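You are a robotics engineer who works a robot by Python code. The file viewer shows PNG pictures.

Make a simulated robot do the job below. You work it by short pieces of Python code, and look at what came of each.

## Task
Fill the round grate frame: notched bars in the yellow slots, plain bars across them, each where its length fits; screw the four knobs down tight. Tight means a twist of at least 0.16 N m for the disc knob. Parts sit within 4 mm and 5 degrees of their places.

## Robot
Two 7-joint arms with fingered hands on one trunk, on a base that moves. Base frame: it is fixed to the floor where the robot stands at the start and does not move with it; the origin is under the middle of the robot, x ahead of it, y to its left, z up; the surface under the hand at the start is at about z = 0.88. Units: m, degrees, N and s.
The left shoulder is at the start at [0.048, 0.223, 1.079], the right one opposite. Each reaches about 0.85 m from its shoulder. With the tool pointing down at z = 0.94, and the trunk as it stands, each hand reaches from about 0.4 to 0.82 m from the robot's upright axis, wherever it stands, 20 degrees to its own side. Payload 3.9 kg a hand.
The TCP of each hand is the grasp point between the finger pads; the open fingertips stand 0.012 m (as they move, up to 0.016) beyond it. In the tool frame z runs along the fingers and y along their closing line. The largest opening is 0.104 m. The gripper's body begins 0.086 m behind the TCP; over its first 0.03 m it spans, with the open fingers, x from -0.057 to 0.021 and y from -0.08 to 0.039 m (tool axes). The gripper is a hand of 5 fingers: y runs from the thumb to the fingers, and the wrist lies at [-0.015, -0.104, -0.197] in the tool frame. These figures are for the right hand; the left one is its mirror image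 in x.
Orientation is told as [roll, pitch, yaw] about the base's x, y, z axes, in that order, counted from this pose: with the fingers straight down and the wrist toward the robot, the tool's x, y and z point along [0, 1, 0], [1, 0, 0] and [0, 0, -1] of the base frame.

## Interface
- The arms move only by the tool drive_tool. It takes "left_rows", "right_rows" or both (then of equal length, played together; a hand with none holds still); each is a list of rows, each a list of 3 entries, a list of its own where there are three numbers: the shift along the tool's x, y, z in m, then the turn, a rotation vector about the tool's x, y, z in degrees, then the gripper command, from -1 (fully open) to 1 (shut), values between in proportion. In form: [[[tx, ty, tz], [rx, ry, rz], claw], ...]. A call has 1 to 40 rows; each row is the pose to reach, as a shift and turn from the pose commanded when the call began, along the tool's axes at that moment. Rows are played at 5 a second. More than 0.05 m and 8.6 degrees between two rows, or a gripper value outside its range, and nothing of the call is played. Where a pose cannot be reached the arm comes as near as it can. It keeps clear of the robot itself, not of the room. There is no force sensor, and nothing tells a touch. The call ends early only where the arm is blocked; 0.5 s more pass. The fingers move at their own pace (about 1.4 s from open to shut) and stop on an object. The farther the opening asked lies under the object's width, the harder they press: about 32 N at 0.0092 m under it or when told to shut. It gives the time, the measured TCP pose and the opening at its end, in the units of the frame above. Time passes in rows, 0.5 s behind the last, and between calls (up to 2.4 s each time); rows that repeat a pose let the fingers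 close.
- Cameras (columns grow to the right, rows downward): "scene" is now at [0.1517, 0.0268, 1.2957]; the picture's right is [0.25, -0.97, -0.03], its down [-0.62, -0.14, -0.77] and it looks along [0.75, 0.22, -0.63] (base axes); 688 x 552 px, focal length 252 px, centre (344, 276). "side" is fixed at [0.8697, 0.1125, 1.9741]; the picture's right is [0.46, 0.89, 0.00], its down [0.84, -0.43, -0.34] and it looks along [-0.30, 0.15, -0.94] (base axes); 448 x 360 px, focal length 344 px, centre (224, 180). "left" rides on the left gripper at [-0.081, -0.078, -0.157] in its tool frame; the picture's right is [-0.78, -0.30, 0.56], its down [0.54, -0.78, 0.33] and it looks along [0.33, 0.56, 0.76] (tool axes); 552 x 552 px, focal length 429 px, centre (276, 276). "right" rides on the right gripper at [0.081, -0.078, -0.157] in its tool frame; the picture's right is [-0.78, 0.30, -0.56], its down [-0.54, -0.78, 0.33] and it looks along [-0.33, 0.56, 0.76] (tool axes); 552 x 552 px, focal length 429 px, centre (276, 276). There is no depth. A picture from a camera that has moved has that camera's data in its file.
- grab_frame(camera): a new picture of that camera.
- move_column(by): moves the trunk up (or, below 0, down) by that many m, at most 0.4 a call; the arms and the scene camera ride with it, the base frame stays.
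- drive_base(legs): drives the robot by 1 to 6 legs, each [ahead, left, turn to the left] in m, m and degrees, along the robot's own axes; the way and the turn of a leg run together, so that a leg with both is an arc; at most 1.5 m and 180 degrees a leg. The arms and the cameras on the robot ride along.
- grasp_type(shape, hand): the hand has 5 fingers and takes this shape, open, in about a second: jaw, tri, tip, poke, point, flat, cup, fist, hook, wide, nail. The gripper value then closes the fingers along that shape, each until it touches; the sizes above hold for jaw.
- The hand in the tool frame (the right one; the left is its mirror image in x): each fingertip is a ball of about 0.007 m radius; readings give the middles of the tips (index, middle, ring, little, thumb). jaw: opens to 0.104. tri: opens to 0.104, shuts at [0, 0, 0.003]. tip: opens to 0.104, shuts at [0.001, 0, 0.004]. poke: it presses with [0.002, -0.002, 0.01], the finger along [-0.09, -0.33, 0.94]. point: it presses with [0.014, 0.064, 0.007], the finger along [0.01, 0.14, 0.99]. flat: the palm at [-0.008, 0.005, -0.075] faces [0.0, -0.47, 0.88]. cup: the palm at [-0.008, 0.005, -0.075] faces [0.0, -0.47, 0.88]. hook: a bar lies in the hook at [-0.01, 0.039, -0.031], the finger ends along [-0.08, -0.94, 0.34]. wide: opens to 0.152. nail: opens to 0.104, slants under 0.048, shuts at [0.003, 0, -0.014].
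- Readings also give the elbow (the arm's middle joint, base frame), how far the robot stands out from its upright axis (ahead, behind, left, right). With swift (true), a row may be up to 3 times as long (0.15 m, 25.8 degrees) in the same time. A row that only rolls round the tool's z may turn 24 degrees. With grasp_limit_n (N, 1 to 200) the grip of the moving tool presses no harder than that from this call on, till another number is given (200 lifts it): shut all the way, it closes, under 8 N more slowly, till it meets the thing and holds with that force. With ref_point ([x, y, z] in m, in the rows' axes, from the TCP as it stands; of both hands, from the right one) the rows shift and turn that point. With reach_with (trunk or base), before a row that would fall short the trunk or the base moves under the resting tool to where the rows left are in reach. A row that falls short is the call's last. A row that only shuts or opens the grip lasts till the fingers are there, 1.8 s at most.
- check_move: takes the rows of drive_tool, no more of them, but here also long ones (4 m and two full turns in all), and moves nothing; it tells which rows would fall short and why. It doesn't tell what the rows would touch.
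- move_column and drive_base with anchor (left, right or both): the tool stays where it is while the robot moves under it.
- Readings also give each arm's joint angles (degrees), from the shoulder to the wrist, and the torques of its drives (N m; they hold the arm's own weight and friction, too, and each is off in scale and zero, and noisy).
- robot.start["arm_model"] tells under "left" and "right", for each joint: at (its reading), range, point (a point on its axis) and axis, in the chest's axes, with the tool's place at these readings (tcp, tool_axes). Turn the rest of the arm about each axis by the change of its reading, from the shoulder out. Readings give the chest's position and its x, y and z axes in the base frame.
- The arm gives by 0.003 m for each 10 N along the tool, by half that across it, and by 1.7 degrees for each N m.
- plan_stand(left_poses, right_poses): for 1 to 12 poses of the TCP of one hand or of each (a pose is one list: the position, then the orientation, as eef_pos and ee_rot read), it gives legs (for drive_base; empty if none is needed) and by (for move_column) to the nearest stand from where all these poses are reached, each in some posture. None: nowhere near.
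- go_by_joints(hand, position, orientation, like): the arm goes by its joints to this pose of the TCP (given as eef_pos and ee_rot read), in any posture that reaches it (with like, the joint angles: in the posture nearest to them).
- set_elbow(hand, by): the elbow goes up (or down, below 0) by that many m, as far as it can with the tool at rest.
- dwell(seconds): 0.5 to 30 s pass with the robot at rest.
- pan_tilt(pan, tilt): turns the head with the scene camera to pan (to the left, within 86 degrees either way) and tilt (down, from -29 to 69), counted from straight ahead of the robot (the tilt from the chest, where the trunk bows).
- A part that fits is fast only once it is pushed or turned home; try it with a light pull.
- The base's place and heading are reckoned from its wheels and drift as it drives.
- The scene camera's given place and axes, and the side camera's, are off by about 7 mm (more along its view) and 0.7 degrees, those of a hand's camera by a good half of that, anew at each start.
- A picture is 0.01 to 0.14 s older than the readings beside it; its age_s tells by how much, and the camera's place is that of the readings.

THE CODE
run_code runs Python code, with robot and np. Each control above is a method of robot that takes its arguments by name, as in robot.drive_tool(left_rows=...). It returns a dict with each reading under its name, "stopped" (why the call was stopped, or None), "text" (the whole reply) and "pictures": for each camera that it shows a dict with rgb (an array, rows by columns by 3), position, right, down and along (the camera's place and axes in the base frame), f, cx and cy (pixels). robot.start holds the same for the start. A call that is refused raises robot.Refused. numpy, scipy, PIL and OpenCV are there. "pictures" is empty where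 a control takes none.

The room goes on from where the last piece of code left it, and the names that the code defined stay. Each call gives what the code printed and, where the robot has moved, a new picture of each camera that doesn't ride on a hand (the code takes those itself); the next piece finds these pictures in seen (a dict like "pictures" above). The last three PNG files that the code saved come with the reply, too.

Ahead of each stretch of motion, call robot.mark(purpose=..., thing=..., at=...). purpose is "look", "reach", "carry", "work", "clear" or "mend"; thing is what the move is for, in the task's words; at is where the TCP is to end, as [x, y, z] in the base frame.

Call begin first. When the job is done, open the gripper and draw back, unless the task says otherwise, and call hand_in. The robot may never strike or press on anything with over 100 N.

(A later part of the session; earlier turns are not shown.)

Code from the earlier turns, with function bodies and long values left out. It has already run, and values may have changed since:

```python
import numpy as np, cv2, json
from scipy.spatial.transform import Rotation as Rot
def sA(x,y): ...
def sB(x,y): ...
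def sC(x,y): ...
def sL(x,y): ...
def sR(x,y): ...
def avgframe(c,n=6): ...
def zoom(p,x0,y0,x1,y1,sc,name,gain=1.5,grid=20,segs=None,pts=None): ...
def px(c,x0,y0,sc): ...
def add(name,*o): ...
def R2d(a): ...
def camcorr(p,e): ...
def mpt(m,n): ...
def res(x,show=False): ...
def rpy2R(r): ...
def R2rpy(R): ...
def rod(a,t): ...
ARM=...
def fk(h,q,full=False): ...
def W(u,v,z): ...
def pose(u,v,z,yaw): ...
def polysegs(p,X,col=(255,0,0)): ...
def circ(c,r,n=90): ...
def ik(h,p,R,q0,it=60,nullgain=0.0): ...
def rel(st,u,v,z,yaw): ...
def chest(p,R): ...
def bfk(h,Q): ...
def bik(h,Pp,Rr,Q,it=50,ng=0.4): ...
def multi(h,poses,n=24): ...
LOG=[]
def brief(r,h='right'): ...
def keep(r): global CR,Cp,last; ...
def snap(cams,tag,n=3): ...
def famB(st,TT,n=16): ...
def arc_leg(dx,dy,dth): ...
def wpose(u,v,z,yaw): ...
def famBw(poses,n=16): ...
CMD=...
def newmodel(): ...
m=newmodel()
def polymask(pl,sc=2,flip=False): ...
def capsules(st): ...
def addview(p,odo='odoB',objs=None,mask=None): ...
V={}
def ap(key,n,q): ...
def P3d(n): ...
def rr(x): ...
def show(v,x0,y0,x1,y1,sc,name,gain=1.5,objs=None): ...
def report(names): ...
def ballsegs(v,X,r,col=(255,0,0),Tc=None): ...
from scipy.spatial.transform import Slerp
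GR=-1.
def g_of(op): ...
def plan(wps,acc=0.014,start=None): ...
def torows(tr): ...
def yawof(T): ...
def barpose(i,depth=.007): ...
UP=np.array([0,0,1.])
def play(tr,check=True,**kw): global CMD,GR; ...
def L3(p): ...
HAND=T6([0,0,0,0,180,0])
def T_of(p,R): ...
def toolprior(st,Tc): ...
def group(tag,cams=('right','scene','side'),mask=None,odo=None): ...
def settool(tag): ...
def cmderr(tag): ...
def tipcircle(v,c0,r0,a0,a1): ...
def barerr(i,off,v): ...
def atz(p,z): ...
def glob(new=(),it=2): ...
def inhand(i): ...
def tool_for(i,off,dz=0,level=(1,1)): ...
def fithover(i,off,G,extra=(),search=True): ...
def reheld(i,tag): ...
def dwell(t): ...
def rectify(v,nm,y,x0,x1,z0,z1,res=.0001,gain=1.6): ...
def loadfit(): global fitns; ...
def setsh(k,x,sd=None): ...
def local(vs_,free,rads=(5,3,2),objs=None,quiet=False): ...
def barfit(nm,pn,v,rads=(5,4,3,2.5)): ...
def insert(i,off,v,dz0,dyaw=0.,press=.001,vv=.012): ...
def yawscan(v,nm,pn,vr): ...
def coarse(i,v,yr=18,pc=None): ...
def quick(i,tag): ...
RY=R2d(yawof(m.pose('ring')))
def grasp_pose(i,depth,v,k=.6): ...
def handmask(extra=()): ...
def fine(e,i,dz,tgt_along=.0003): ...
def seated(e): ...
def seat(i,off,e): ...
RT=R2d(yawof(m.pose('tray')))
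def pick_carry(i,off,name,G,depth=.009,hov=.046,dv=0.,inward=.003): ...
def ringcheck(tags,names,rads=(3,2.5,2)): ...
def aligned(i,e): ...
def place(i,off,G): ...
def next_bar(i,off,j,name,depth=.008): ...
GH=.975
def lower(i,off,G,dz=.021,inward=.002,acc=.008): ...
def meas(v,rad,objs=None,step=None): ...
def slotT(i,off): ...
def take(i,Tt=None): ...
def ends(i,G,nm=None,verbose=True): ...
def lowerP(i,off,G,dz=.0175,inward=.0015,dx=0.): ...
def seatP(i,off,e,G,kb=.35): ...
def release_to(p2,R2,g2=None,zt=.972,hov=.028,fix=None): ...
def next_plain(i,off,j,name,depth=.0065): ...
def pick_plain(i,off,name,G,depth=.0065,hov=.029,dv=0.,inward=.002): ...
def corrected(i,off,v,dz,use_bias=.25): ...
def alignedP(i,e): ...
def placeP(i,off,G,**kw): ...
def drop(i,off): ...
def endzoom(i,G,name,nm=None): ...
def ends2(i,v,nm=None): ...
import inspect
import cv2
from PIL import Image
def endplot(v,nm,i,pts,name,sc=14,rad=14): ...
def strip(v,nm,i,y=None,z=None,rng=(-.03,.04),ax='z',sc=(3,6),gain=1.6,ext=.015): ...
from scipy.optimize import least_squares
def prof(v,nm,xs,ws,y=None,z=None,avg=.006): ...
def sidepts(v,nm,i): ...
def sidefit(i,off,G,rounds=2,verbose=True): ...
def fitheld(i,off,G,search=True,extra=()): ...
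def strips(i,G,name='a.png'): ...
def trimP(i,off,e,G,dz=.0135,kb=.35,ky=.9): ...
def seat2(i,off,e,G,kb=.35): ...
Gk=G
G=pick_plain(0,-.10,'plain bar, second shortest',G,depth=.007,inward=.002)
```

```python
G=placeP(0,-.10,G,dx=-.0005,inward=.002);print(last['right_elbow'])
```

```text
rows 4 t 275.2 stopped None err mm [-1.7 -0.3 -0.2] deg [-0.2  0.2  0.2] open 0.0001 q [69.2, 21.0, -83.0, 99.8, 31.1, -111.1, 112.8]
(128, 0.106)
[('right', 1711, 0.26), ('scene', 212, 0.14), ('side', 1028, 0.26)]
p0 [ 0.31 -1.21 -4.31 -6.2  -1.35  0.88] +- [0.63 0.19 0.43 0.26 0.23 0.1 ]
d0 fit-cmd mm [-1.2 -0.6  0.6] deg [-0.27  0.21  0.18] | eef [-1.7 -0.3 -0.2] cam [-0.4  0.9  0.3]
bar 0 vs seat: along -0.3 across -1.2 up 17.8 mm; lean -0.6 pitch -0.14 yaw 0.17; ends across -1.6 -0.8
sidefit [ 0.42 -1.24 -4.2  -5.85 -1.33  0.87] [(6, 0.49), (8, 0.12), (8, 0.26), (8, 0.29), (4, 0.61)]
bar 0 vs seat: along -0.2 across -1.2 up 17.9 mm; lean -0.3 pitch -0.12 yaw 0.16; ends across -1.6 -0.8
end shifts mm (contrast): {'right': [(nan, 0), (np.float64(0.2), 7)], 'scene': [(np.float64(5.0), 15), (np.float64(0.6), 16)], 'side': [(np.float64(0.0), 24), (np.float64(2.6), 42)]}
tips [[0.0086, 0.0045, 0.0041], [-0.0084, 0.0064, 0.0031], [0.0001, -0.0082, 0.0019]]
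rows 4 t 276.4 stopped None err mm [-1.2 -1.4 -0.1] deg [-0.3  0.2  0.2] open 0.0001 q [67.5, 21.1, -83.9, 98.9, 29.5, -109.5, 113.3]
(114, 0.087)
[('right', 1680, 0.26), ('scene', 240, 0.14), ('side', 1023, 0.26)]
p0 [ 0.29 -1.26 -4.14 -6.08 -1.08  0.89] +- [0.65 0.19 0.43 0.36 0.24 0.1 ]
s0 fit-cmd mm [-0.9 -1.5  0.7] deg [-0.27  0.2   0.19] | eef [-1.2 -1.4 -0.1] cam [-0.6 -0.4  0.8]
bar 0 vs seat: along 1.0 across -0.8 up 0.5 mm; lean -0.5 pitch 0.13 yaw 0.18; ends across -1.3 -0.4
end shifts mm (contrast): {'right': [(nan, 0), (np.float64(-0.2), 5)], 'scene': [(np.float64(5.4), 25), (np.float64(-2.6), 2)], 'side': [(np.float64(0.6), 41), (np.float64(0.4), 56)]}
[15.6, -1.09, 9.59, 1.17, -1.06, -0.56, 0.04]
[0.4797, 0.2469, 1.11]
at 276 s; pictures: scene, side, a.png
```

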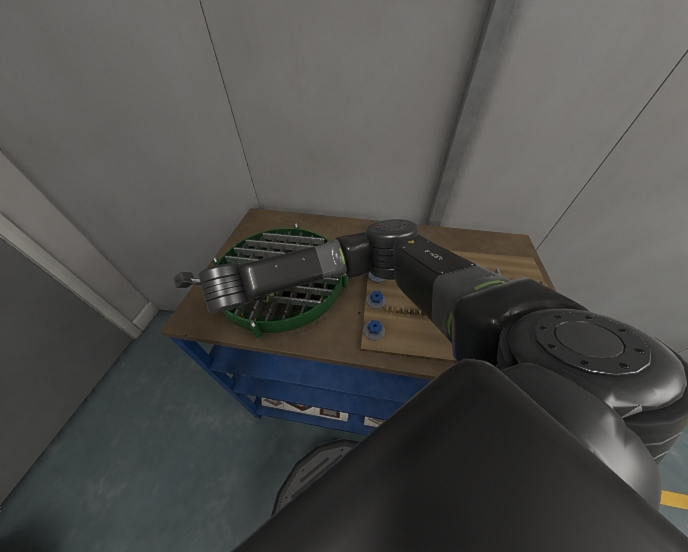

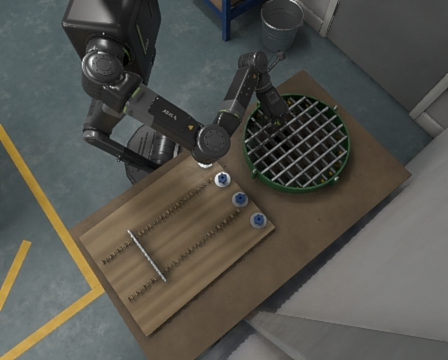

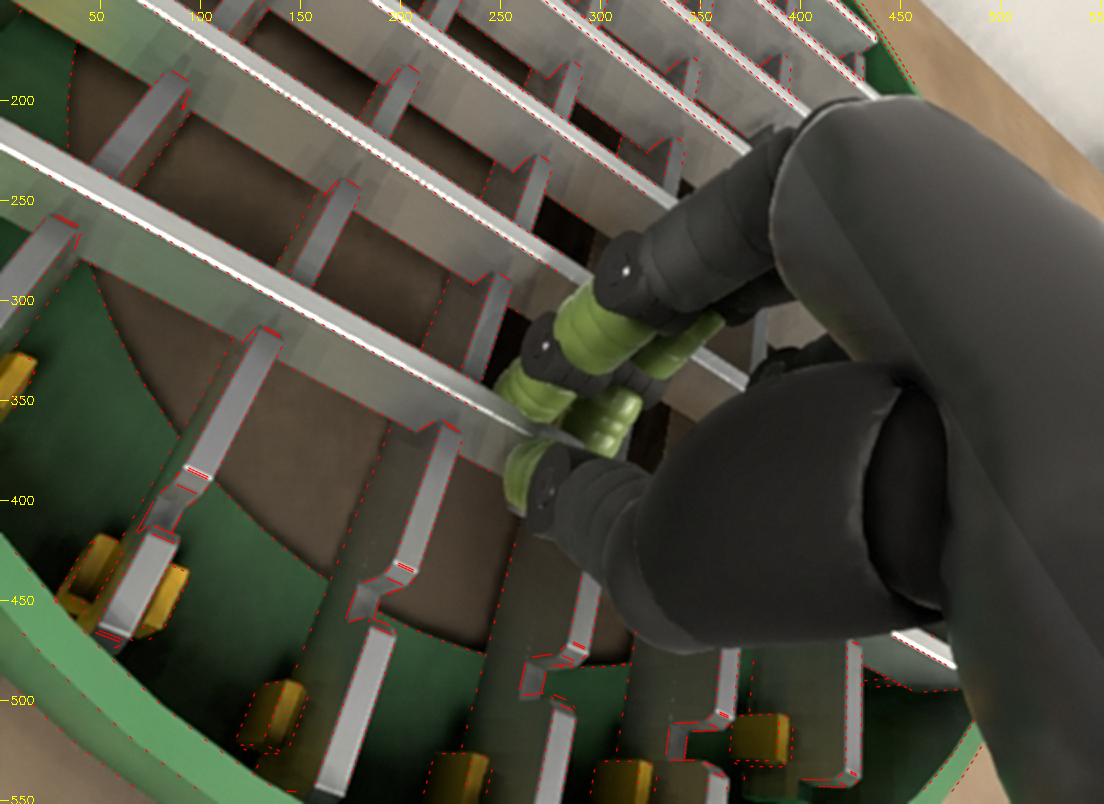

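```python
G=next_plain(0,-.10,11,'short plain bar',depth=.007);show(G[0],0,100,552,552,2,'b.png',gain=1.4)
local(G,['r0'],rads=(2.5,2));report(['r0','b11']);print(last['right_elbow'])
pS,RS=tool_for(0,-.10,0);p=pS+RY@[-.04,0,0]
tr=plan([dict(p=atz(CMD[0],.985),v=.03,b=.04),dict(p=atz(p,.985),R=RS,b=.04),dict(p=p+UP*.029,v=.012),dict(p=p)],acc=.007)
print(len(tr),robot.check_move(right_rows=torows(tr))['text'][:400])
```

```text
rows 23 t 283.1 stopped None err mm [ 0.2 -1.1 -0.6] deg [ 0.2 -0.1  0.1] open 0.0121 q [89.6, 120.1, -107.1, 84.2, 131.3, -72.2, -96.2]
[('right', 475, 0.22), ('scene', 1224, 0.16), ('side', 1085, 0.25)]
h11 fit-cmd mm [ 0.4 -0.8  0.7] deg [ 0.15 -0.08  0.08] | eef [ 0.2 -1.1 -0.6] cam [ 1.4 -0.5  0.5]
[('right', 478, 0.22), ('scene', 1223, 0.15), ('side', 1085, 0.26)]
r0 [-100.74   -0.16   23.38    0.51    0.01  -90.  ] +- [0.39 0.96 0.32 0.89 0.14 0.16]
b11 [  0.61 -95.78   0.     0.53   0.     0.07] +- 
[0.3768, -0.2169, 1.2278]
26 right hand would fall short: row 12, 13, 14, 15, 16, 17 (row 12: joint 4 at its end (1 is at the shoulder); short by 0.031 m and 5.0 degrees; another posture of the arm reaches the last pose; with reach_with the robot looks for a place from which the rows are in reach)
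right fingertips at the last pose, as now bent (base frame): [[0.392, 0.535, 0.923], [0.393, 0.519, 0.923], [0.371, 0.496, 0.978],
at 283 s; pictures: scene, side, b.png
```

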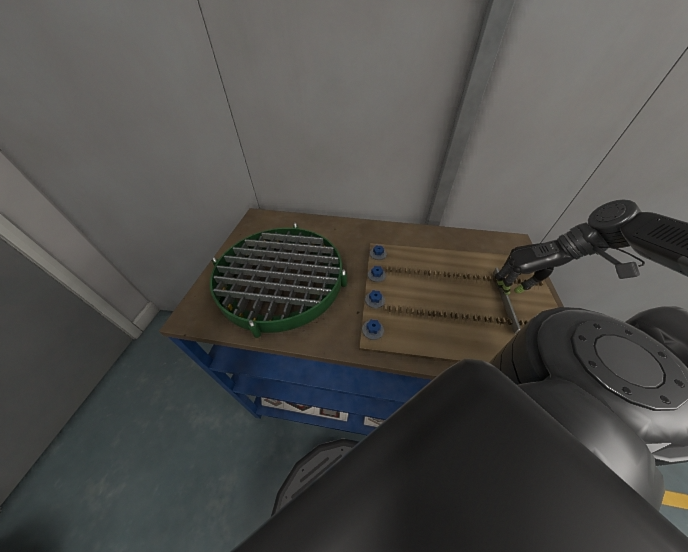

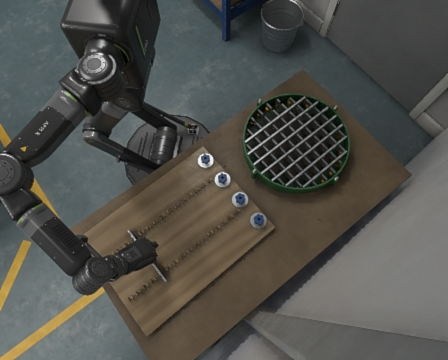

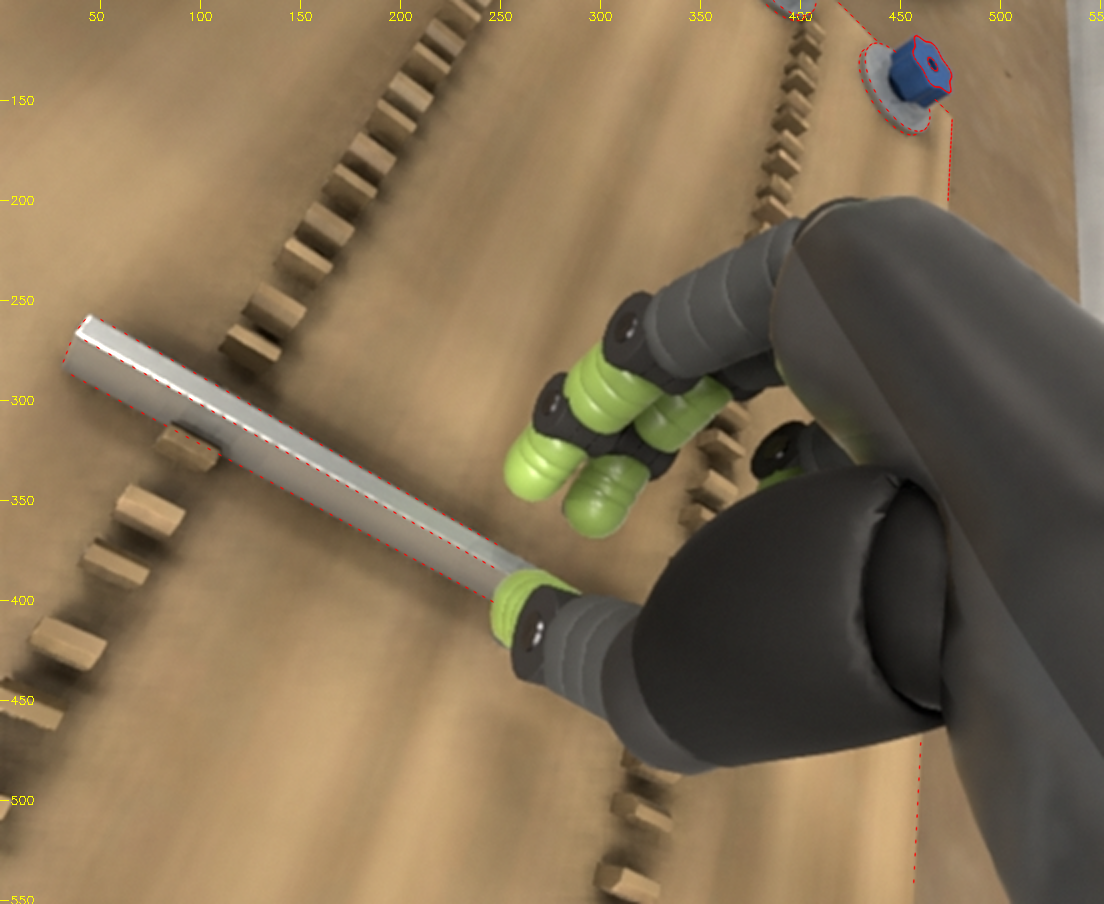

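```python
def carry_wps(pg,Rg,p,R,bulge,z=.985):
    mid=(pg+p)/2+RY@[bulge,0,0];Rm=Slerp([0,1],Rot.from_matrix([Rg,R]))(.5).as_matrix()
    return [dict(p=pg+UP*.016,v=.012,b=0),dict(p=atz(pg,z),v=.03,b=.04),dict(p=atz(mid,z),R=Rm,b=.2),dict(p=atz(p,z),R=R,b=.04),dict(p=p,v=.012)]
pg,Rg=barpose(11,.007)
for bl in(.04,.06,.08,.10,.12):
    tr=plan([dict(p=pg,v=.03)])+plan(carry_wps(pg,Rg,p+UP*.029,RS,bl)+[dict(p=p,v=.02)],acc=.007,start=(pg,Rg,GR))
    print(bl,len(tr),robot.check_move(right_rows=torows(tr))['text'][:250])
```

```text
0.04 30 every row is in reach
right fingertips at the last pose, as now bent (base frame): [[0.392, 0.535, 0.923], [0.393, 0.519, 0.923], [0.371, 0.496, 0.978], [0.37, 0.485, 0.985], [0.364, 0.522, 0.92]]
0.06 30 every row is in reach
right fingertips at the last pose, as now bent (base frame): [[0.392, 0.535, 0.923], [0.393, 0.519, 0.923], [0.371, 0.496, 0.978], [0.37, 0.485, 0.985], [0.364, 0.522, 0.92]]
0.08 31 every row is in reach
right fingertips at the last pose, as now bent (base frame): [[0.392, 0.535, 0.923], [0.393, 0.519, 0.923], [0.371, 0.496, 0.978], [0.37, 0.485, 0.985], [0.364, 0.522, 0.92]]
0.1 31 every row is in reach
right fingertips at the last pose, as now bent (base frame): [[0.392, 0.535, 0.923], [0.393, 0.519, 0.923], [0.371, 0.496, 0.978], [0.37, 0.485, 0.985], [0.364, 0.522, 0.92]]
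0.12 31 every row is in reach
right fingertips at the last pose, as now bent (base frame): [[0.392, 0.535, 0.923], [0.393, 0.519, 0.923], [0.371, 0.496, 0.978], [0.37, 0.485, 0.985], [0.364, 0.522, 0.92]]
at 283 s; pictures: scene, side
```

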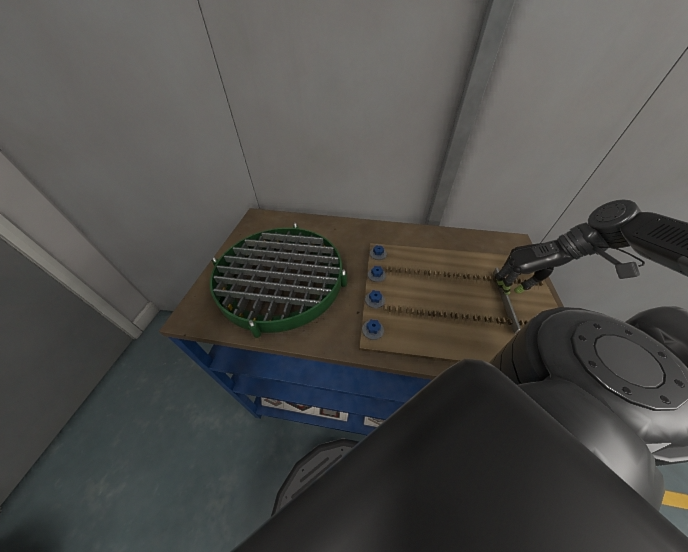

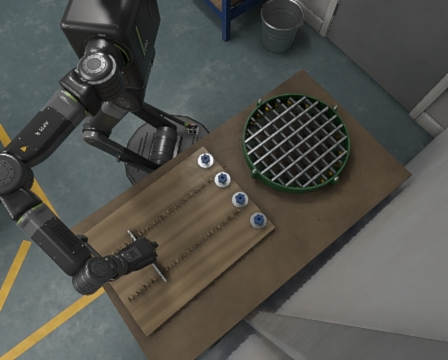

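```python
def pick_last(i,off,name,G,depth=.007,hov=.029,inward=.002,bulge=.08):
    pg,Rg=grasp_pose(i,depth,G[0],k=.25)
    tr=plan([dict(p=pg,R=Rg,v=.012)]);tr.append((pg,Rg,GH))
    robot.mark(purpose='reach',thing=name,at=L3(pg));r=play(tr);print('tips',[r['right_fingertips'][j] for j in(0,1,4)])
    v=group(f'g{i}',cams=('right',))[0];local([v],[],rads=(3,2),objs=[o for o in v['objs'] if o!=f'b{i}']);cmderr(f'g{i}')
    take(i,m.tool(v));p,R=tool_for(i,off-np.sign(off)*inward,hov)
    tr=plan(carry_wps(pg,Rg,p,R,bulge),acc=.007)
    robot.mark(purpose='carry',thing=name,at=L3(p-UP*hov));r=play(tr);f=r['right_fingertips'];print('tips',[f[j] for j in(0,1,4)])
    return group(f'c{i}')
G=pick_last(11,-.14,'short plain bar',G); e=fitheld(11,-.14,G,extra=['r0']); ends(11,G); strips(11,G); show(G[0],0,100,552,552,2,'b.png',gain=1.4);print(last['right_elbow'])
```

```text
rows 4 t 285.0 stopped None err mm [-0.2  0.3 -1.6] deg [ 0.2 -0.1  0.1] open 0.0002 q [91.6, 118.9, -113.1, 82.8, 132.2, -68.9, -99.1]
tips [[0.0067, 0.0065, 0.0047], [-0.0097, 0.007, 0.0037], [-0.001, -0.0085, 0.0027]]
[('right', 282, 0.21)]
g11 fit-cmd mm [-0.9  1.2  0.4] deg [ 0.09 -0.07 -0.  ] | eef [-0.2  0.3 -1.6] cam [-2.1  1.2  1.4]
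rows 25 t 291.1 stopped None err mm [-0.2 -0.2 -0.7] deg [-0.2  0.   0.3] open 0.0002 q [85.9, 17.0, -101.8, 102.7, 50.3, -105.3, 128.6]
tips [[0.0079, 0.0061, 0.0055], [-0.009, 0.0066, 0.0044], [-0.0009, -0.0074, 0.003]]
(81, 0.081)
[('right', 1622, 0.27), ('scene', 283, 0.14), ('side', 1047, 0.26)]
p11 [ 0.98 -0.26 -4.06 -5.53  0.24  1.75] +- [0.13 0.25 0.55 0.32 0.69 0.31]
r0 [-100.57   -0.04   23.55    0.29    0.05  -89.94] +- [0.24 1.   0.3  0.33 0.13 0.1 ]
c11 fit-cmd mm [-0.  -0.6 -0.5] deg [-0.21 -0.01  0.19] | eef [-0.2 -0.2 -0.7] cam [-0.2  0.6 -0.5]
bar 11 vs seat: along 0.8 across 2.3 up 28.4 mm; lean -0.6 pitch 0.18 yaw 1.98; ends across -1.2 5.7
sidefit [ 0.73 -0.38 -3.87 -5.3   0.61  1.87] [(5, 0.38), (7, 0.2), (7, 0.25), (7, 0.25), (4, 1.55)]
bar 11 vs seat: along 0.4 across 2.2 up 28.6 mm; lean -0.3 pitch 0.54 yaw 2.14; ends across -1.6 5.9
end shifts mm (contrast): {'right': [(nan, 0), (nan, 0)], 'scene': [(np.float64(6.2), 2), (np.float64(2.7), 11)], 'side': [(np.float64(0.3), 25), (np.float64(1.6), 32)]}
[0.4822, 0.2833, 1.2056]
at 291 s; pictures: scene, side, a.png, b.png
```

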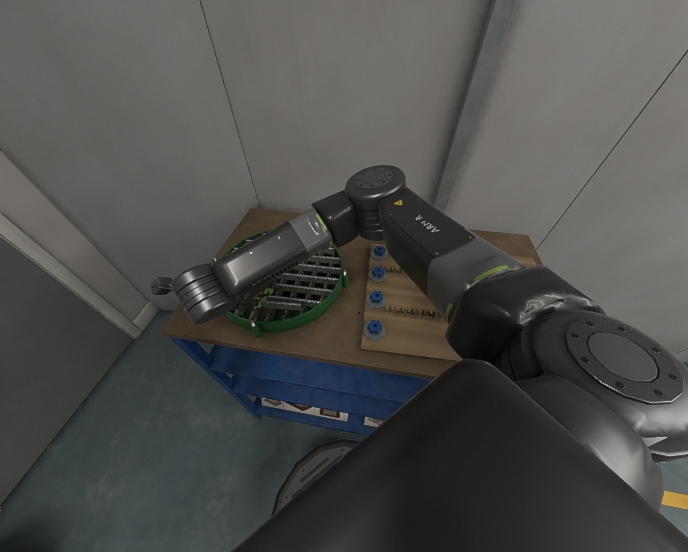

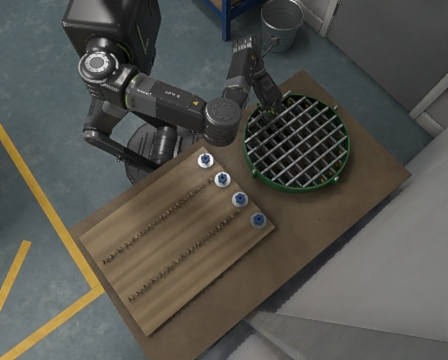

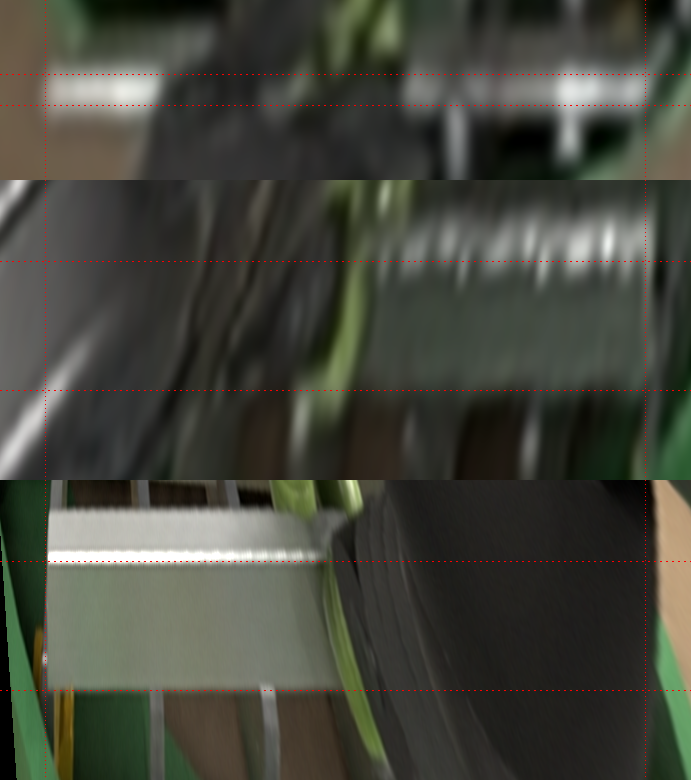

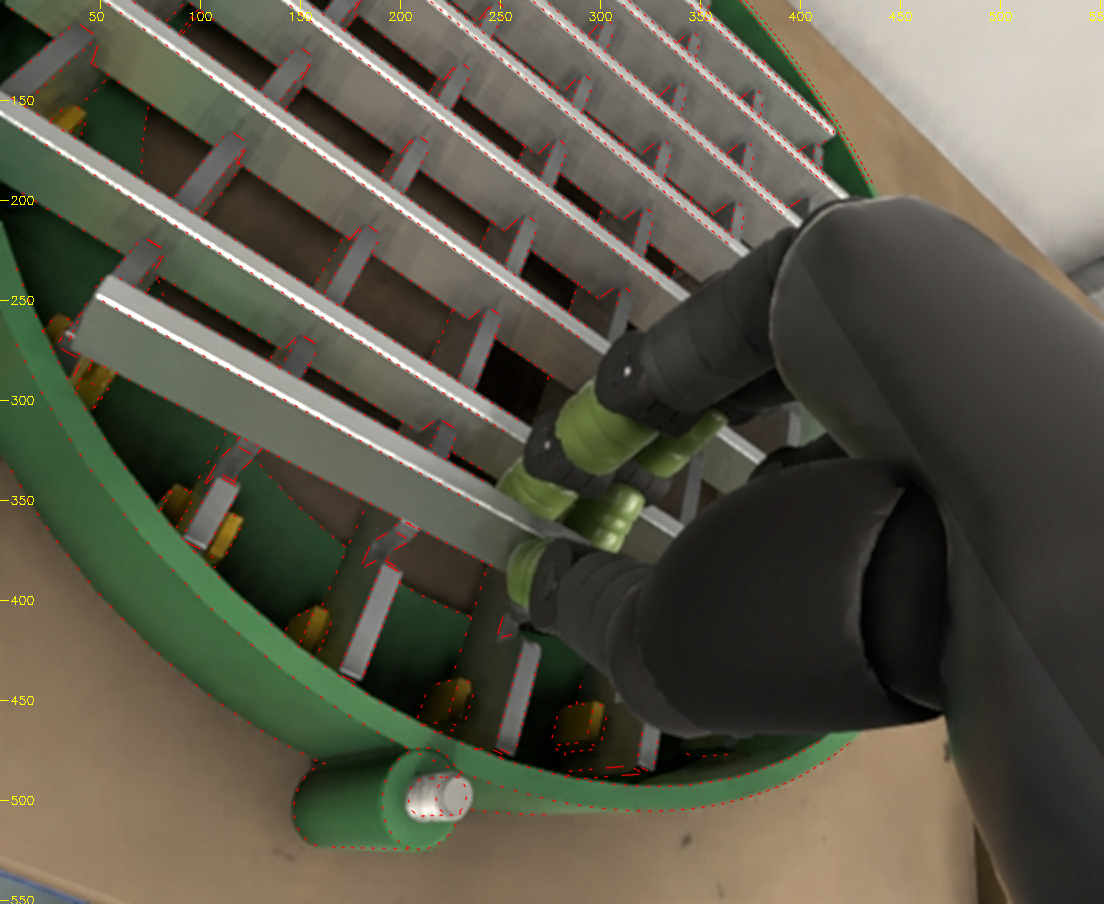

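```python
GN=G
G=placeP(11,-.14,G,dx=-.0008,inward=.0025);print(last['right_elbow'])
```

```text
rows 5 t 292.5 stopped None err mm [-0.5 -0.6  0.5] deg [-0.   0.  -0.1] open 0.0002 q [86.9, 14.6, -105.6, 100.4, 52.7, -103.9, 132.4]
(79, 0.069)
[('right', 1591, 0.27), ('scene', 286, 0.15), ('side', 1044, 0.26)]
p11 [ 0.82 -0.27 -4.07 -5.64  0.04  1.68] +- [0.68 0.26 0.58 0.32 0.77 0.35]
d11 fit-cmd mm [-0.  -1.   0.3] deg [-0.04 -0.11 -0.09] | eef [-0.5 -0.6  0.5] cam [0.2 0.7 0.2]
bar 11 vs seat: along 0.2 across -0.1 up 17.6 mm; lean -0.2 pitch -0.52 yaw -0.41; ends across 0.6 -0.8
sidefit [ 0.73 -0.24 -4.12 -5.37  0.61  1.92] [(5, 0.27), (7, 0.14), (7, 0.22), (7, 0.28), (4, 0.71)]
bar 11 vs seat: along 0.0 across 0.0 up 17.6 mm; lean 0.0 pitch 0.02 yaw -0.12; ends across 0.2 -0.2
end shifts mm (contrast): {'right': [(nan, 0), (nan, 0)], 'scene': [(np.float64(-0.0), 0), (np.float64(1.6), 15)], 'side': [(np.float64(1.3), 24), (np.float64(1.1), 65)]}
tips [[0.0079, 0.0061, 0.0055], [-0.009, 0.0066, 0.0044], [-0.0009, -0.0074, 0.003]]
rows 4 t 293.8 stopped None err mm [-1.7 -1.   0.7] deg [-0.   0.  -0.1] open 0.0002 q [85.0, 14.2, -106.6, 99.3, 51.0, -102.9, 133.0]
(86, 0.083)
[('right', 1543, 0.29), ('scene', 225, 0.15), ('side', 1041, 0.26)]
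p11 [ 1.11 -0.36 -4.07 -5.57  0.    2.12] +- [0.14 0.27 0.63 0.27 0.88 0.38]
s11 fit-cmd mm [-0.6 -0.6  0.5] deg [ 0.   -0.1  -0.18] | eef [-1.7 -1.   0.7] cam [-1.3  2.   1.2]
bar 11 vs seat: along 0.7 across -0.9 up 0.3 mm; lean -0.2 pitch -0.56 yaw -0.01; ends across -0.8 -0.9
end shifts mm (contrast): {'right': [(nan, 0), (nan, 0)], 'scene': [(np.float64(-4.8), 1), (np.float64(4.4), 2)], 'side': [(np.float64(0.0), 30), (np.float64(1.2), 46)]}
[14.42, -0.32, 8.31, 0.01, -0.81, -0.77, 0.05]
[0.4698, 0.2927, 1.2024]
at 294 s; pictures: scene, side, a.png
```

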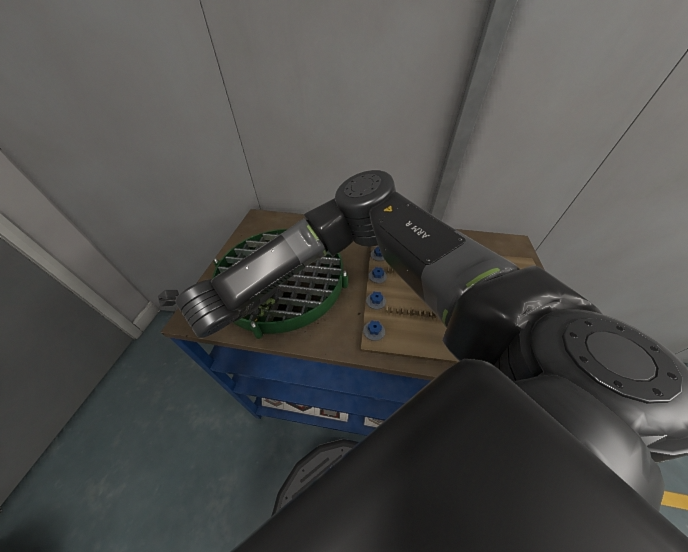

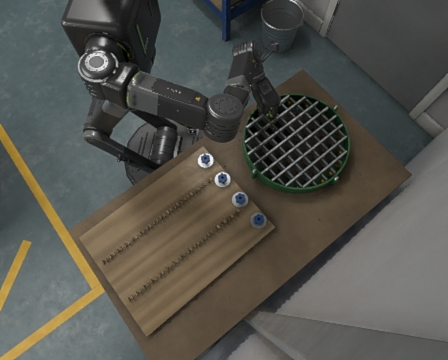

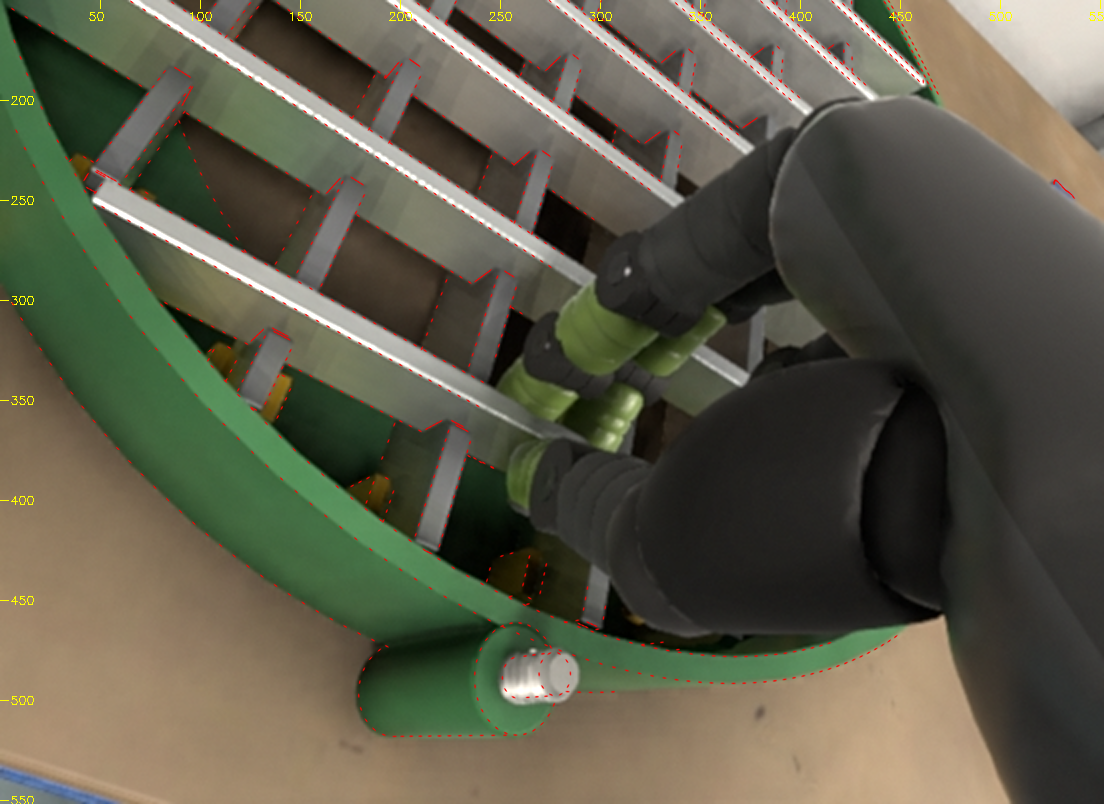

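```python
def crop(v,x0,y0,x1,y1,sc,gain=1.):
    return cv2.resize(np.clip(v['rgb'][y0:y1,x0:x1].astype(float)*gain,0,255).astype(np.uint8),None,fx=sc,fy=sc,interpolation=cv2.INTER_CUBIC)
vN=G[0];vN2=GN[0];vK=Gk[0]
A=np.hstack([crop(vN,230,455,300,525,8),crop(vN2,180,465,250,535,8)])
B=np.hstack([crop(vK,305,150,375,220,8),crop(V['d11','right'],200,460,270,530,8)])
Image.fromarray(np.vstack([A,B])).save('a.png')
Image.fromarray(np.hstack([crop(vK,115,220,240,345,5,1.3),crop(vK,0,110,125,235,5,1.3)])).save('b.png')
print({k:round(m.sh(k)*1e3,2) for k in SH} if 'SH' in globals() else None)
print(last['text'])
```

```text
{'th': np.float64(2.63), 'hP': np.float64(21.34), 'hN': np.float64(31.5), 'pn': np.float64(39.98), 'tw': np.float64(14.43), 'nw': np.float64(3.61), 'nd': np.float64(13.97), 'LP0': np.float64(171.86), 'LP1': np.float64(161.74), 'LP2': np.float64(140.16), 'LP3': np.float64(100.0), 'LN0': np.float64(170.77), 'LN1': np.float64(160.32), 'LN2': np.float64(140.32), 'LN3': np.float64(100.03), 'Ro': np.float64(179.93), 'Ri': np.float64(174.89), 'Hr': np.float64(45.26), 'Rl': np.float64(134.83), 'hl': np.float64(5.29), 'sg': np.float64(3.62), 'st': np.float64(4.72), 'sh': np.float64(16.07), 'sl': np.float64(5.11), 'su00': np.float64(160.25), 'su01': np.float64(160.16), 'su10': np.float64(150.27), 'su11': np.float64(150.08), 'su20': np.float64(128.61), 'su21': np.float64(128.36), 'su30': np.float64(78.23), 'su31': np.float64(78.13), 'rs': np.float64(186.81), 'rst': np.float64(3.2), 'Hs': np.float64(56.78), 'rb': np.float64(8.76), 'Hb': np.float64(45.78), 'rd': np.float64(25.98), 'hd': np.float64(3.67), 'hk': np.float64(23.6), 'hk0': np.float64(10.0), 'rh': np.float64(3.75), 'rk': np.float64(15.2), 'ak': np.float64(-1.28), 'tu': np.float64(184.11), 'tv0': np.float64(268.17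), 'tv1': np.float64(-229.94), 'tt': np.float64(10.0)}
clock: 293.8
left_eef_pos: [0.0092, 0.6825, 1.3115]
left_ee_rot: [-0.2, 0.2, 53.4]
left_opening: 0.1037
left_shape: jaw
left_fingertips: [[-0.0058, 0.0582, 0.0029], [0.0112, 0.0595, 0.0041], [0.0284, 0.0605, -0.0001], [0.0417, 0.0572, -0.0187], [0.0005, -0.0595, 0.0017]]
left_joint angles: [4.6, 125.6, 27.8, 111.6, 115.0, -70.8, 35.8]
left_joint torques: [6.14, 9.4, 4.77, -4.84, -0.46, 0.67, 0.06]
left_elbow: [-0.3355, 0.4956, 1.4369]
right_eef_pos: [0.3766, 0.5242, 0.9249]
right_ee_rot: [-0.4, -5.3, 8.4]
right_opening: 0.0002
right_shape: tri
right_fingertips: [[0.0079, 0.0061, 0.0055], [-0.0085, 0.0065, 0.0038], [-0.0248, -0.0042, -0.0643], [-0.0371, -0.0064, -0.0702], [-0.0009, -0.0074, 0.003]]
right_joint angles: [85.0, 14.2, -106.6, 99.3, 51.0, -102.9, 133.0]
right_joint torques: [14.42, -0.32, 8.31, 0.01, -0.81, -0.77, 0.05]
right_elbow: [0.4698, 0.2927, 1.2024]
right joints allow a turn about the tool's z of: [50.0, -100.0]
trunk travel left (down, up): [-0.349, 0.042]
robot x, y, heading: [0.0408, 0.1934, 53.6]
stands out: [0.501, 0.333, 0.566, 0.346]
chest position: [0.0259, 0.1758, 1.2372]
chest axes: [[0.5967, 0.8024, -0.0077], [-0.8025, 0.5967, -0.0014], [0.0035, 0.007, 1.0]]
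head pan, tilt: [-35.1, 48.0]
at 294 s; pictures: a.png, b.png
```

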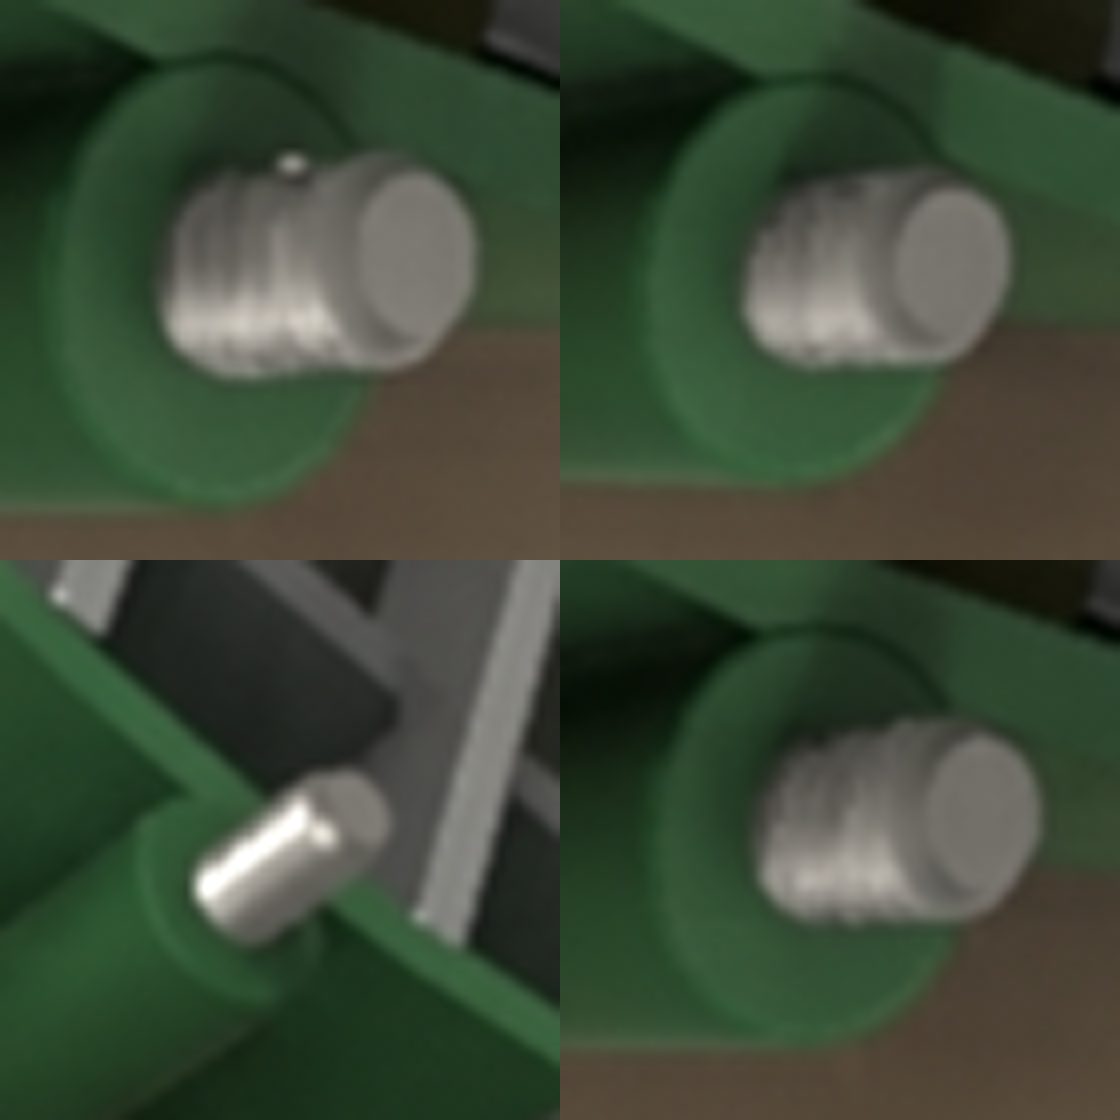

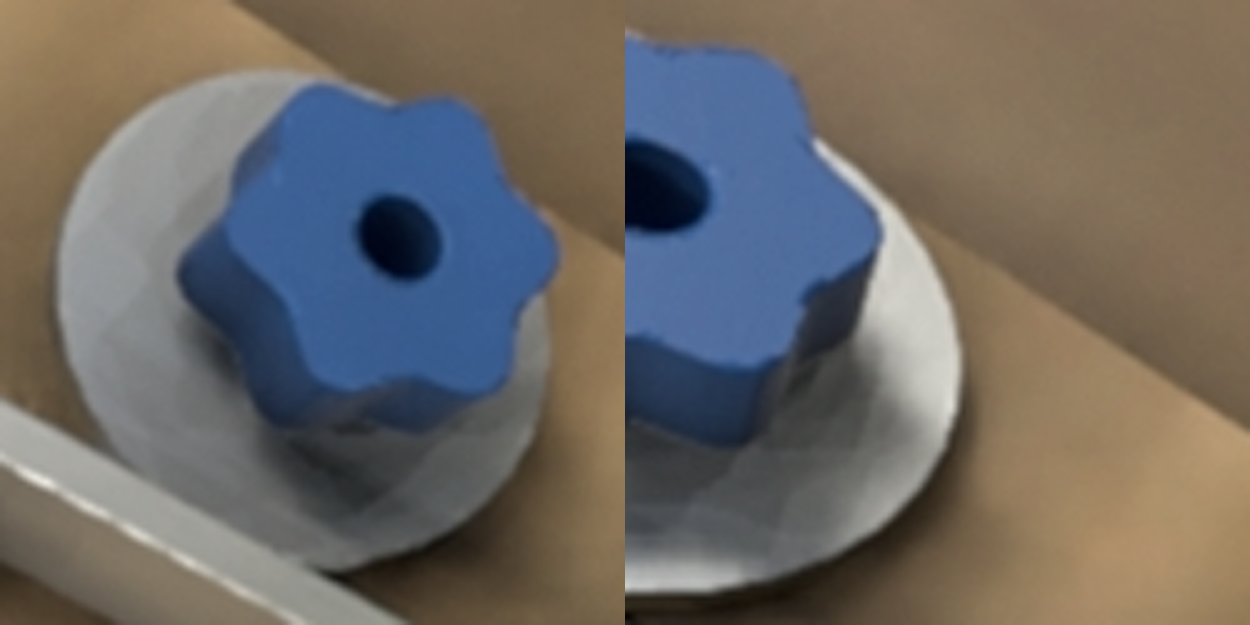

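```python
print(ARM['right']['rng'].T)
seenp=set()
for r in LOG:
    if r.get('right_shape')=='tri':
        k=round(r['right_opening'],3)
        if k>.004 and k not in seenp:seenp.add(k);print(r['clock'],r['right_opening'],[r['right_fingertips'][j] for j in(0,1,4)])
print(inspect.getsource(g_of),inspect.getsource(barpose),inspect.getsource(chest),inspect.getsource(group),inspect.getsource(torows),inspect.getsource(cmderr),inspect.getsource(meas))
print(np.array([r['right_joint torques'][6] for r in LOG]))
print(RY,RT,HAND)
report(['k0','k1','k2','k3'])
```

```text
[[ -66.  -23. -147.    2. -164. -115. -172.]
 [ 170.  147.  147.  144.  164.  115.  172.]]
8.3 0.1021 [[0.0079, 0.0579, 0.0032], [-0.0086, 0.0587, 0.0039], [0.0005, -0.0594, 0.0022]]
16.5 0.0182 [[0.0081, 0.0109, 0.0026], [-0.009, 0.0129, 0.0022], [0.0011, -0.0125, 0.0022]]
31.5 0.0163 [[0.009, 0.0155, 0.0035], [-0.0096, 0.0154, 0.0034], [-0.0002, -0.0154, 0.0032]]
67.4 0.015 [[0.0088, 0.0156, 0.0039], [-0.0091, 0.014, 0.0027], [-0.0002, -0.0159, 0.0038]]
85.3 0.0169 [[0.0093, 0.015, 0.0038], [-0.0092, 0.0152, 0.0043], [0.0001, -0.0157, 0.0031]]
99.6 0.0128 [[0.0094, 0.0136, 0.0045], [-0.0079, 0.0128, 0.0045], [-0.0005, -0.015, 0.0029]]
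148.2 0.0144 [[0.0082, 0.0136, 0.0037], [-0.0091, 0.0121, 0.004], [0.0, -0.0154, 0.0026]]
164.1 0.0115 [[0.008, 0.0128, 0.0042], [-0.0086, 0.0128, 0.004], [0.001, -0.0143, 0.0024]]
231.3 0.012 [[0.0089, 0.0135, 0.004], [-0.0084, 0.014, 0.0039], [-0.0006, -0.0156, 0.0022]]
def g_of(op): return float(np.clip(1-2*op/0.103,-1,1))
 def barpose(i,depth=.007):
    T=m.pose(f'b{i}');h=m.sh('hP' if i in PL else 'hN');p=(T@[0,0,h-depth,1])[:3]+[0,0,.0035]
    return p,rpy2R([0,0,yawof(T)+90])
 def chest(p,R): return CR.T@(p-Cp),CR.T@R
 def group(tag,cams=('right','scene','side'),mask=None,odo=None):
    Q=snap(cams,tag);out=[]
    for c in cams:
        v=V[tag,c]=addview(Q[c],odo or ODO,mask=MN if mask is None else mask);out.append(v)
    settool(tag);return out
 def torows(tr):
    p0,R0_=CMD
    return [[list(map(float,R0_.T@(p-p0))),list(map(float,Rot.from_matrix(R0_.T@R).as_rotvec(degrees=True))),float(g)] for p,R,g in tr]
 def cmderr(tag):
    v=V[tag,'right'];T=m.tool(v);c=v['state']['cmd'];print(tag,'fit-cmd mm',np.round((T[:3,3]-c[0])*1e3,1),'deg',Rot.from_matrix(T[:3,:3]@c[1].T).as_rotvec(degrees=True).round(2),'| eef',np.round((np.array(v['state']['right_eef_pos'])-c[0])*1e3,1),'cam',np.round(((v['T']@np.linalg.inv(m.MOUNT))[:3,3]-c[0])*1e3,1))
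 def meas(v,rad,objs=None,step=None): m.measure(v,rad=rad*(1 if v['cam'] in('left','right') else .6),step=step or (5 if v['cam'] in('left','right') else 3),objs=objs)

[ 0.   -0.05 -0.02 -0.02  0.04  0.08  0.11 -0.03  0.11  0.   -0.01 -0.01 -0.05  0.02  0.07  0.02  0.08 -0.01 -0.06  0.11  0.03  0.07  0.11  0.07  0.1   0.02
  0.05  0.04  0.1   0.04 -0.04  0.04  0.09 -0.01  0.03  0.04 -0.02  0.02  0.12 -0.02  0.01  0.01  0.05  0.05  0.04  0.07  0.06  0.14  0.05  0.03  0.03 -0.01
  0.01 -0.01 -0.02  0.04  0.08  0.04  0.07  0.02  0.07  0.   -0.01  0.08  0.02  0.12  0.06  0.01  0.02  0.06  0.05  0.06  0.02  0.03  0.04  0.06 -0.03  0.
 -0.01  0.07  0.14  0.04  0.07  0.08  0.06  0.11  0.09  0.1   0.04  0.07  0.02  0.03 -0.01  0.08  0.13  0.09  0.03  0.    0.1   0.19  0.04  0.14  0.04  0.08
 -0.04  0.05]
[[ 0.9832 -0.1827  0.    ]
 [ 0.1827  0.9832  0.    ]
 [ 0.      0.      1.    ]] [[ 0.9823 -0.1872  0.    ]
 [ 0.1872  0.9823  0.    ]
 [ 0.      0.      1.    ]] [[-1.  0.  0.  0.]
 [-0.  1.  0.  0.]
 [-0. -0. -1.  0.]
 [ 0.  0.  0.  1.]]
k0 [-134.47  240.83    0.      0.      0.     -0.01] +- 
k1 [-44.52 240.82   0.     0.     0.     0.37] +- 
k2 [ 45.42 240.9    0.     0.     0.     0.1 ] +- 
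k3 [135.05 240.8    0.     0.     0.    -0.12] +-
at 294 s; pictures: none, as the robot has not moved
```

```python
SN={'N':(-1,0),'F':(1,0),'R':(0,-1),'L':(0,1)}
def studp(s,z):
    a,b=SN[s];return (m.pose('ring')@[a*m.sh('rs'),b*m.sh('rs'),z,1])[:3]
for s,v,uv in(('N',V['s11','right'],(282.1,487.0)),('N',V['c11','right'],(229.0,498.1)),('N',V['d11','right'],(252.75,492)),('R',V['h0','right'],(349,181.25))):
    r=least_squares(lambda z:m.prj(v,studp(s,z[0])[None])[0]-uv,[.057],x_scale=.001);print(s,r.x*1e3,r.fun)
TY=np.degrees(np.arctan2(RY[1,0],RY[0,0]));print(TY)
RYW=lambda y:rpy2R([0,0,TY+y])
def rollpath(p,y0,y1,dz=0,step=24,g=None):
    n=max(1,int(np.ceil(abs(y1-y0)/step-1e-9)));return [(p+UP*dz*(k/n),RYW(y0+(y1-y0)*k/n),GR if g is None else g) for k in range(1,n+1)]
def chk(tr): return robot.check_move(right_rows=torows(tr))['text'].split('\n')[0][:260]
kp=lambda j:m.pose(f'k{j}')[:3,3]
for s,j in(('N',0),('R',1)):
  for yp in(60,120):
    for y1 in(180,200):
        pk=kp(j)+UP*.0205;ps=studp(s,.0458+.0205+.005)
        tr=[(CMD[0]+UP*.05,CMD[1],GR),(atz(pk,.975),RYW(yp),GR),(pk,RYW(yp),GR),(atz(pk,.985),RYW(yp),GR),(atz(ps,.985),RYW(y1),GR),(ps,RYW(y1),GR)]+rollpath(ps,y1,-60,step=20)+rollpath(ps,-60,y1,step=20)
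        print(s,yp,y1,len(tr),chk(tr))
```

```text
N [59.3137] [-0.0506 -0.529 ]
N [59.1702] [-0.0406 -0.6066]
N [59.2504] [-0.0479 -0.5403]
R [59.0812] [0.1604 0.2201]
10.525559158521096
N 60 180 30 right hand would fall short: row 2, 3, 4, 5, 6, 7, 30 (row 2: joint 4 at its end (1 is at the shoulder); short by 0.109 m and 24.0 degrees; another posture of the arm reaches the last pose; with reach_with the robot looks for a place from which the rows are in
N 60 200 32 right hand would fall short: row 2, 3, 4, 5, 6, 7, 8, 31, 32 (row 2: joint 4 at its end (1 is at the shoulder); short by 0.109 m and 24.0 degrees; another posture of the arm reaches the last pose; with reach_with the robot looks for a place from which the rows
N 120 180 30 right hand would fall short: row 5, 7, 30 (row 5: joint 4 at its end (1 is at the shoulder); short by 0.247 m and 262.0 degrees; another posture of the arm reaches the last pose; with reach_with the robot looks for a place from which the rows are in reach)
N 120 200 32 right hand would fall short: row 5, 8, 31, 32 (row 5: joint 4 at its end (1 is at the shoulder); short by 0.244 m and 242.0 degrees; another posture of the arm reaches the last pose; with reach_with the robot looks for a place from which the rows are in reach)
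R 60 180 30 right hand would fall short: row 5, 6, 7, 30 (row 5: joint 3, 7 at its end (1 is at the shoulder); short by 0.042 m and 100.0 degrees; another posture of the arm reaches the last pose; with reach_with the robot looks for a place from which the rows are in reac
R 60 200 32 right hand would fall short: row 5, 6, 7, 8, 31, 32 (row 5: joint 3, 7 at its end (1 is at the shoulder); short by 0.035 m and 78.0 degrees; another posture of the arm reaches the last pose; with reach_with the robot looks for a place from which the rows are i
R 120 180 30 right hand would fall short: row 5, 6, 7, 30 (row 5: joint 3, 7 at its end (1 is at the shoulder); short by 0.034 m and 100.0 degrees; another posture of the arm reaches the last pose; with reach_with the robot looks for a place from which the rows are in reac
R 120 200 32 right hand would fall short: row 5, 6, 7, 8, 31, 32 (row 5: joint 3, 7 at its end (1 is at the shoulder); short by 0.027 m and 77.0 degrees; another posture of the arm reaches the last pose; with reach_with the robot looks for a place from which the rows are i
at 294 s; pictures: scene, side
```

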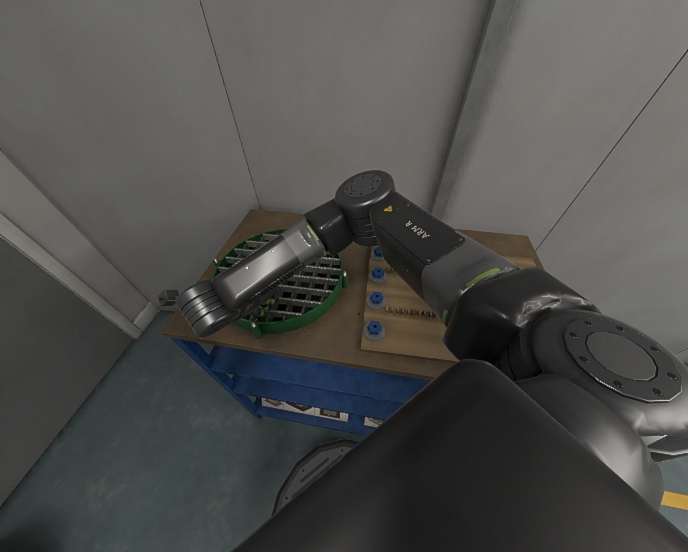

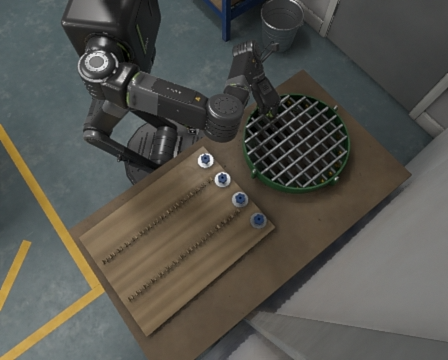

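```python
m.val['shape'][SK.index('Hs')]=.0592
def torows(tr):
    p0,R0_=CMD;rows=[];prev=np.zeros(3)
    for p,R,g in tr:
        rv=Rot.from_matrix(R0_.T@R).as_rotvec(degrees=True);a=np.linalg.norm(rv)
        if a>1e-6:rv=min([rv*(a+k)/a for k in(0,-360,360)],key=lambda x:np.linalg.norm(x-prev))
        prev=rv;rows.append([list(map(float,R0_.T@(p-p0))),list(map(float,rv)),float(g)])
    return rows
for s,j in(('N',0),('N',1),('R',0),('R',1)):
  for yp in(60,120,180):
    for y1 in(180,):
        pk=kp(j)+UP*.0205;ps=studp(s,.0458+.0205+.005)
        tr=[(CMD[0]+UP*.05,CMD[1],GR),(atz(pk,.975),RYW(yp),GR),(pk,RYW(yp),GR),(atz(pk,.985),RYW(yp),GR),(atz(ps,.985),RYW(y1),GR),(ps,RYW(y1),GR)]+rollpath(ps,y1,-60,step=20)+rollpath(ps,-60,y1,step=20)
        print(s,j,yp,y1,len(tr),chk(tr)[:170])
```

```text
N 0 60 180 30 right hand would fall short: row 2, 3, 4, 5 (row 2: joint 4 at its end (1 is at the shoulder); short by 0.109 m and 24.0 degrees; another posture of the arm reaches the l
N 0 120 180 30 every row is in reach
N 0 180 180 30 right hand would fall short: row 2, 3, 4, 5, 6, 7, 8, 9, 10, 11, 16 (row 2: joint 3, 7 at its end (1 is at the shoulder); short by 0.184 m and 116.0 degrees; another post
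N 1 60 180 30 every row is in reach
N 1 120 180 30 every row is in reach
N 1 180 180 30 right hand would fall short: row 2, 3, 4, 5, 6, 7, 8, 9, 10, 11, 16 (row 2: joint 3, 7 at its end (1 is at the shoulder); short by 0.182 m and 111.0 degrees; another post
R 0 60 180 30 right hand would fall short: row 2, 3, 4, 5 (row 2: joint 4 at its end (1 is at the shoulder); short by 0.109 m and 24.0 degrees; another posture of the arm reaches the l
R 0 120 180 30 every row is in reach
R 0 180 180 30 right hand would fall short: row 2, 3, 4, 5, 6, 7, 8, 9, 10, 11, 16 (row 2: joint 3, 7 at its end (1 is at the shoulder); short by 0.184 m and 116.0 degrees; another post
R 1 60 180 30 every row is in reach
R 1 120 180 30 every row is in reach
R 1 180 180 30 right hand would fall short: row 2, 3, 4, 5, 6, 7, 8, 9, 10, 11, 16 (row 2: joint 3, 7 at its end (1 is at the shoulder); short by 0.182 m and 111.0 degrees; another post
at 294 s; pictures: scene, side
```

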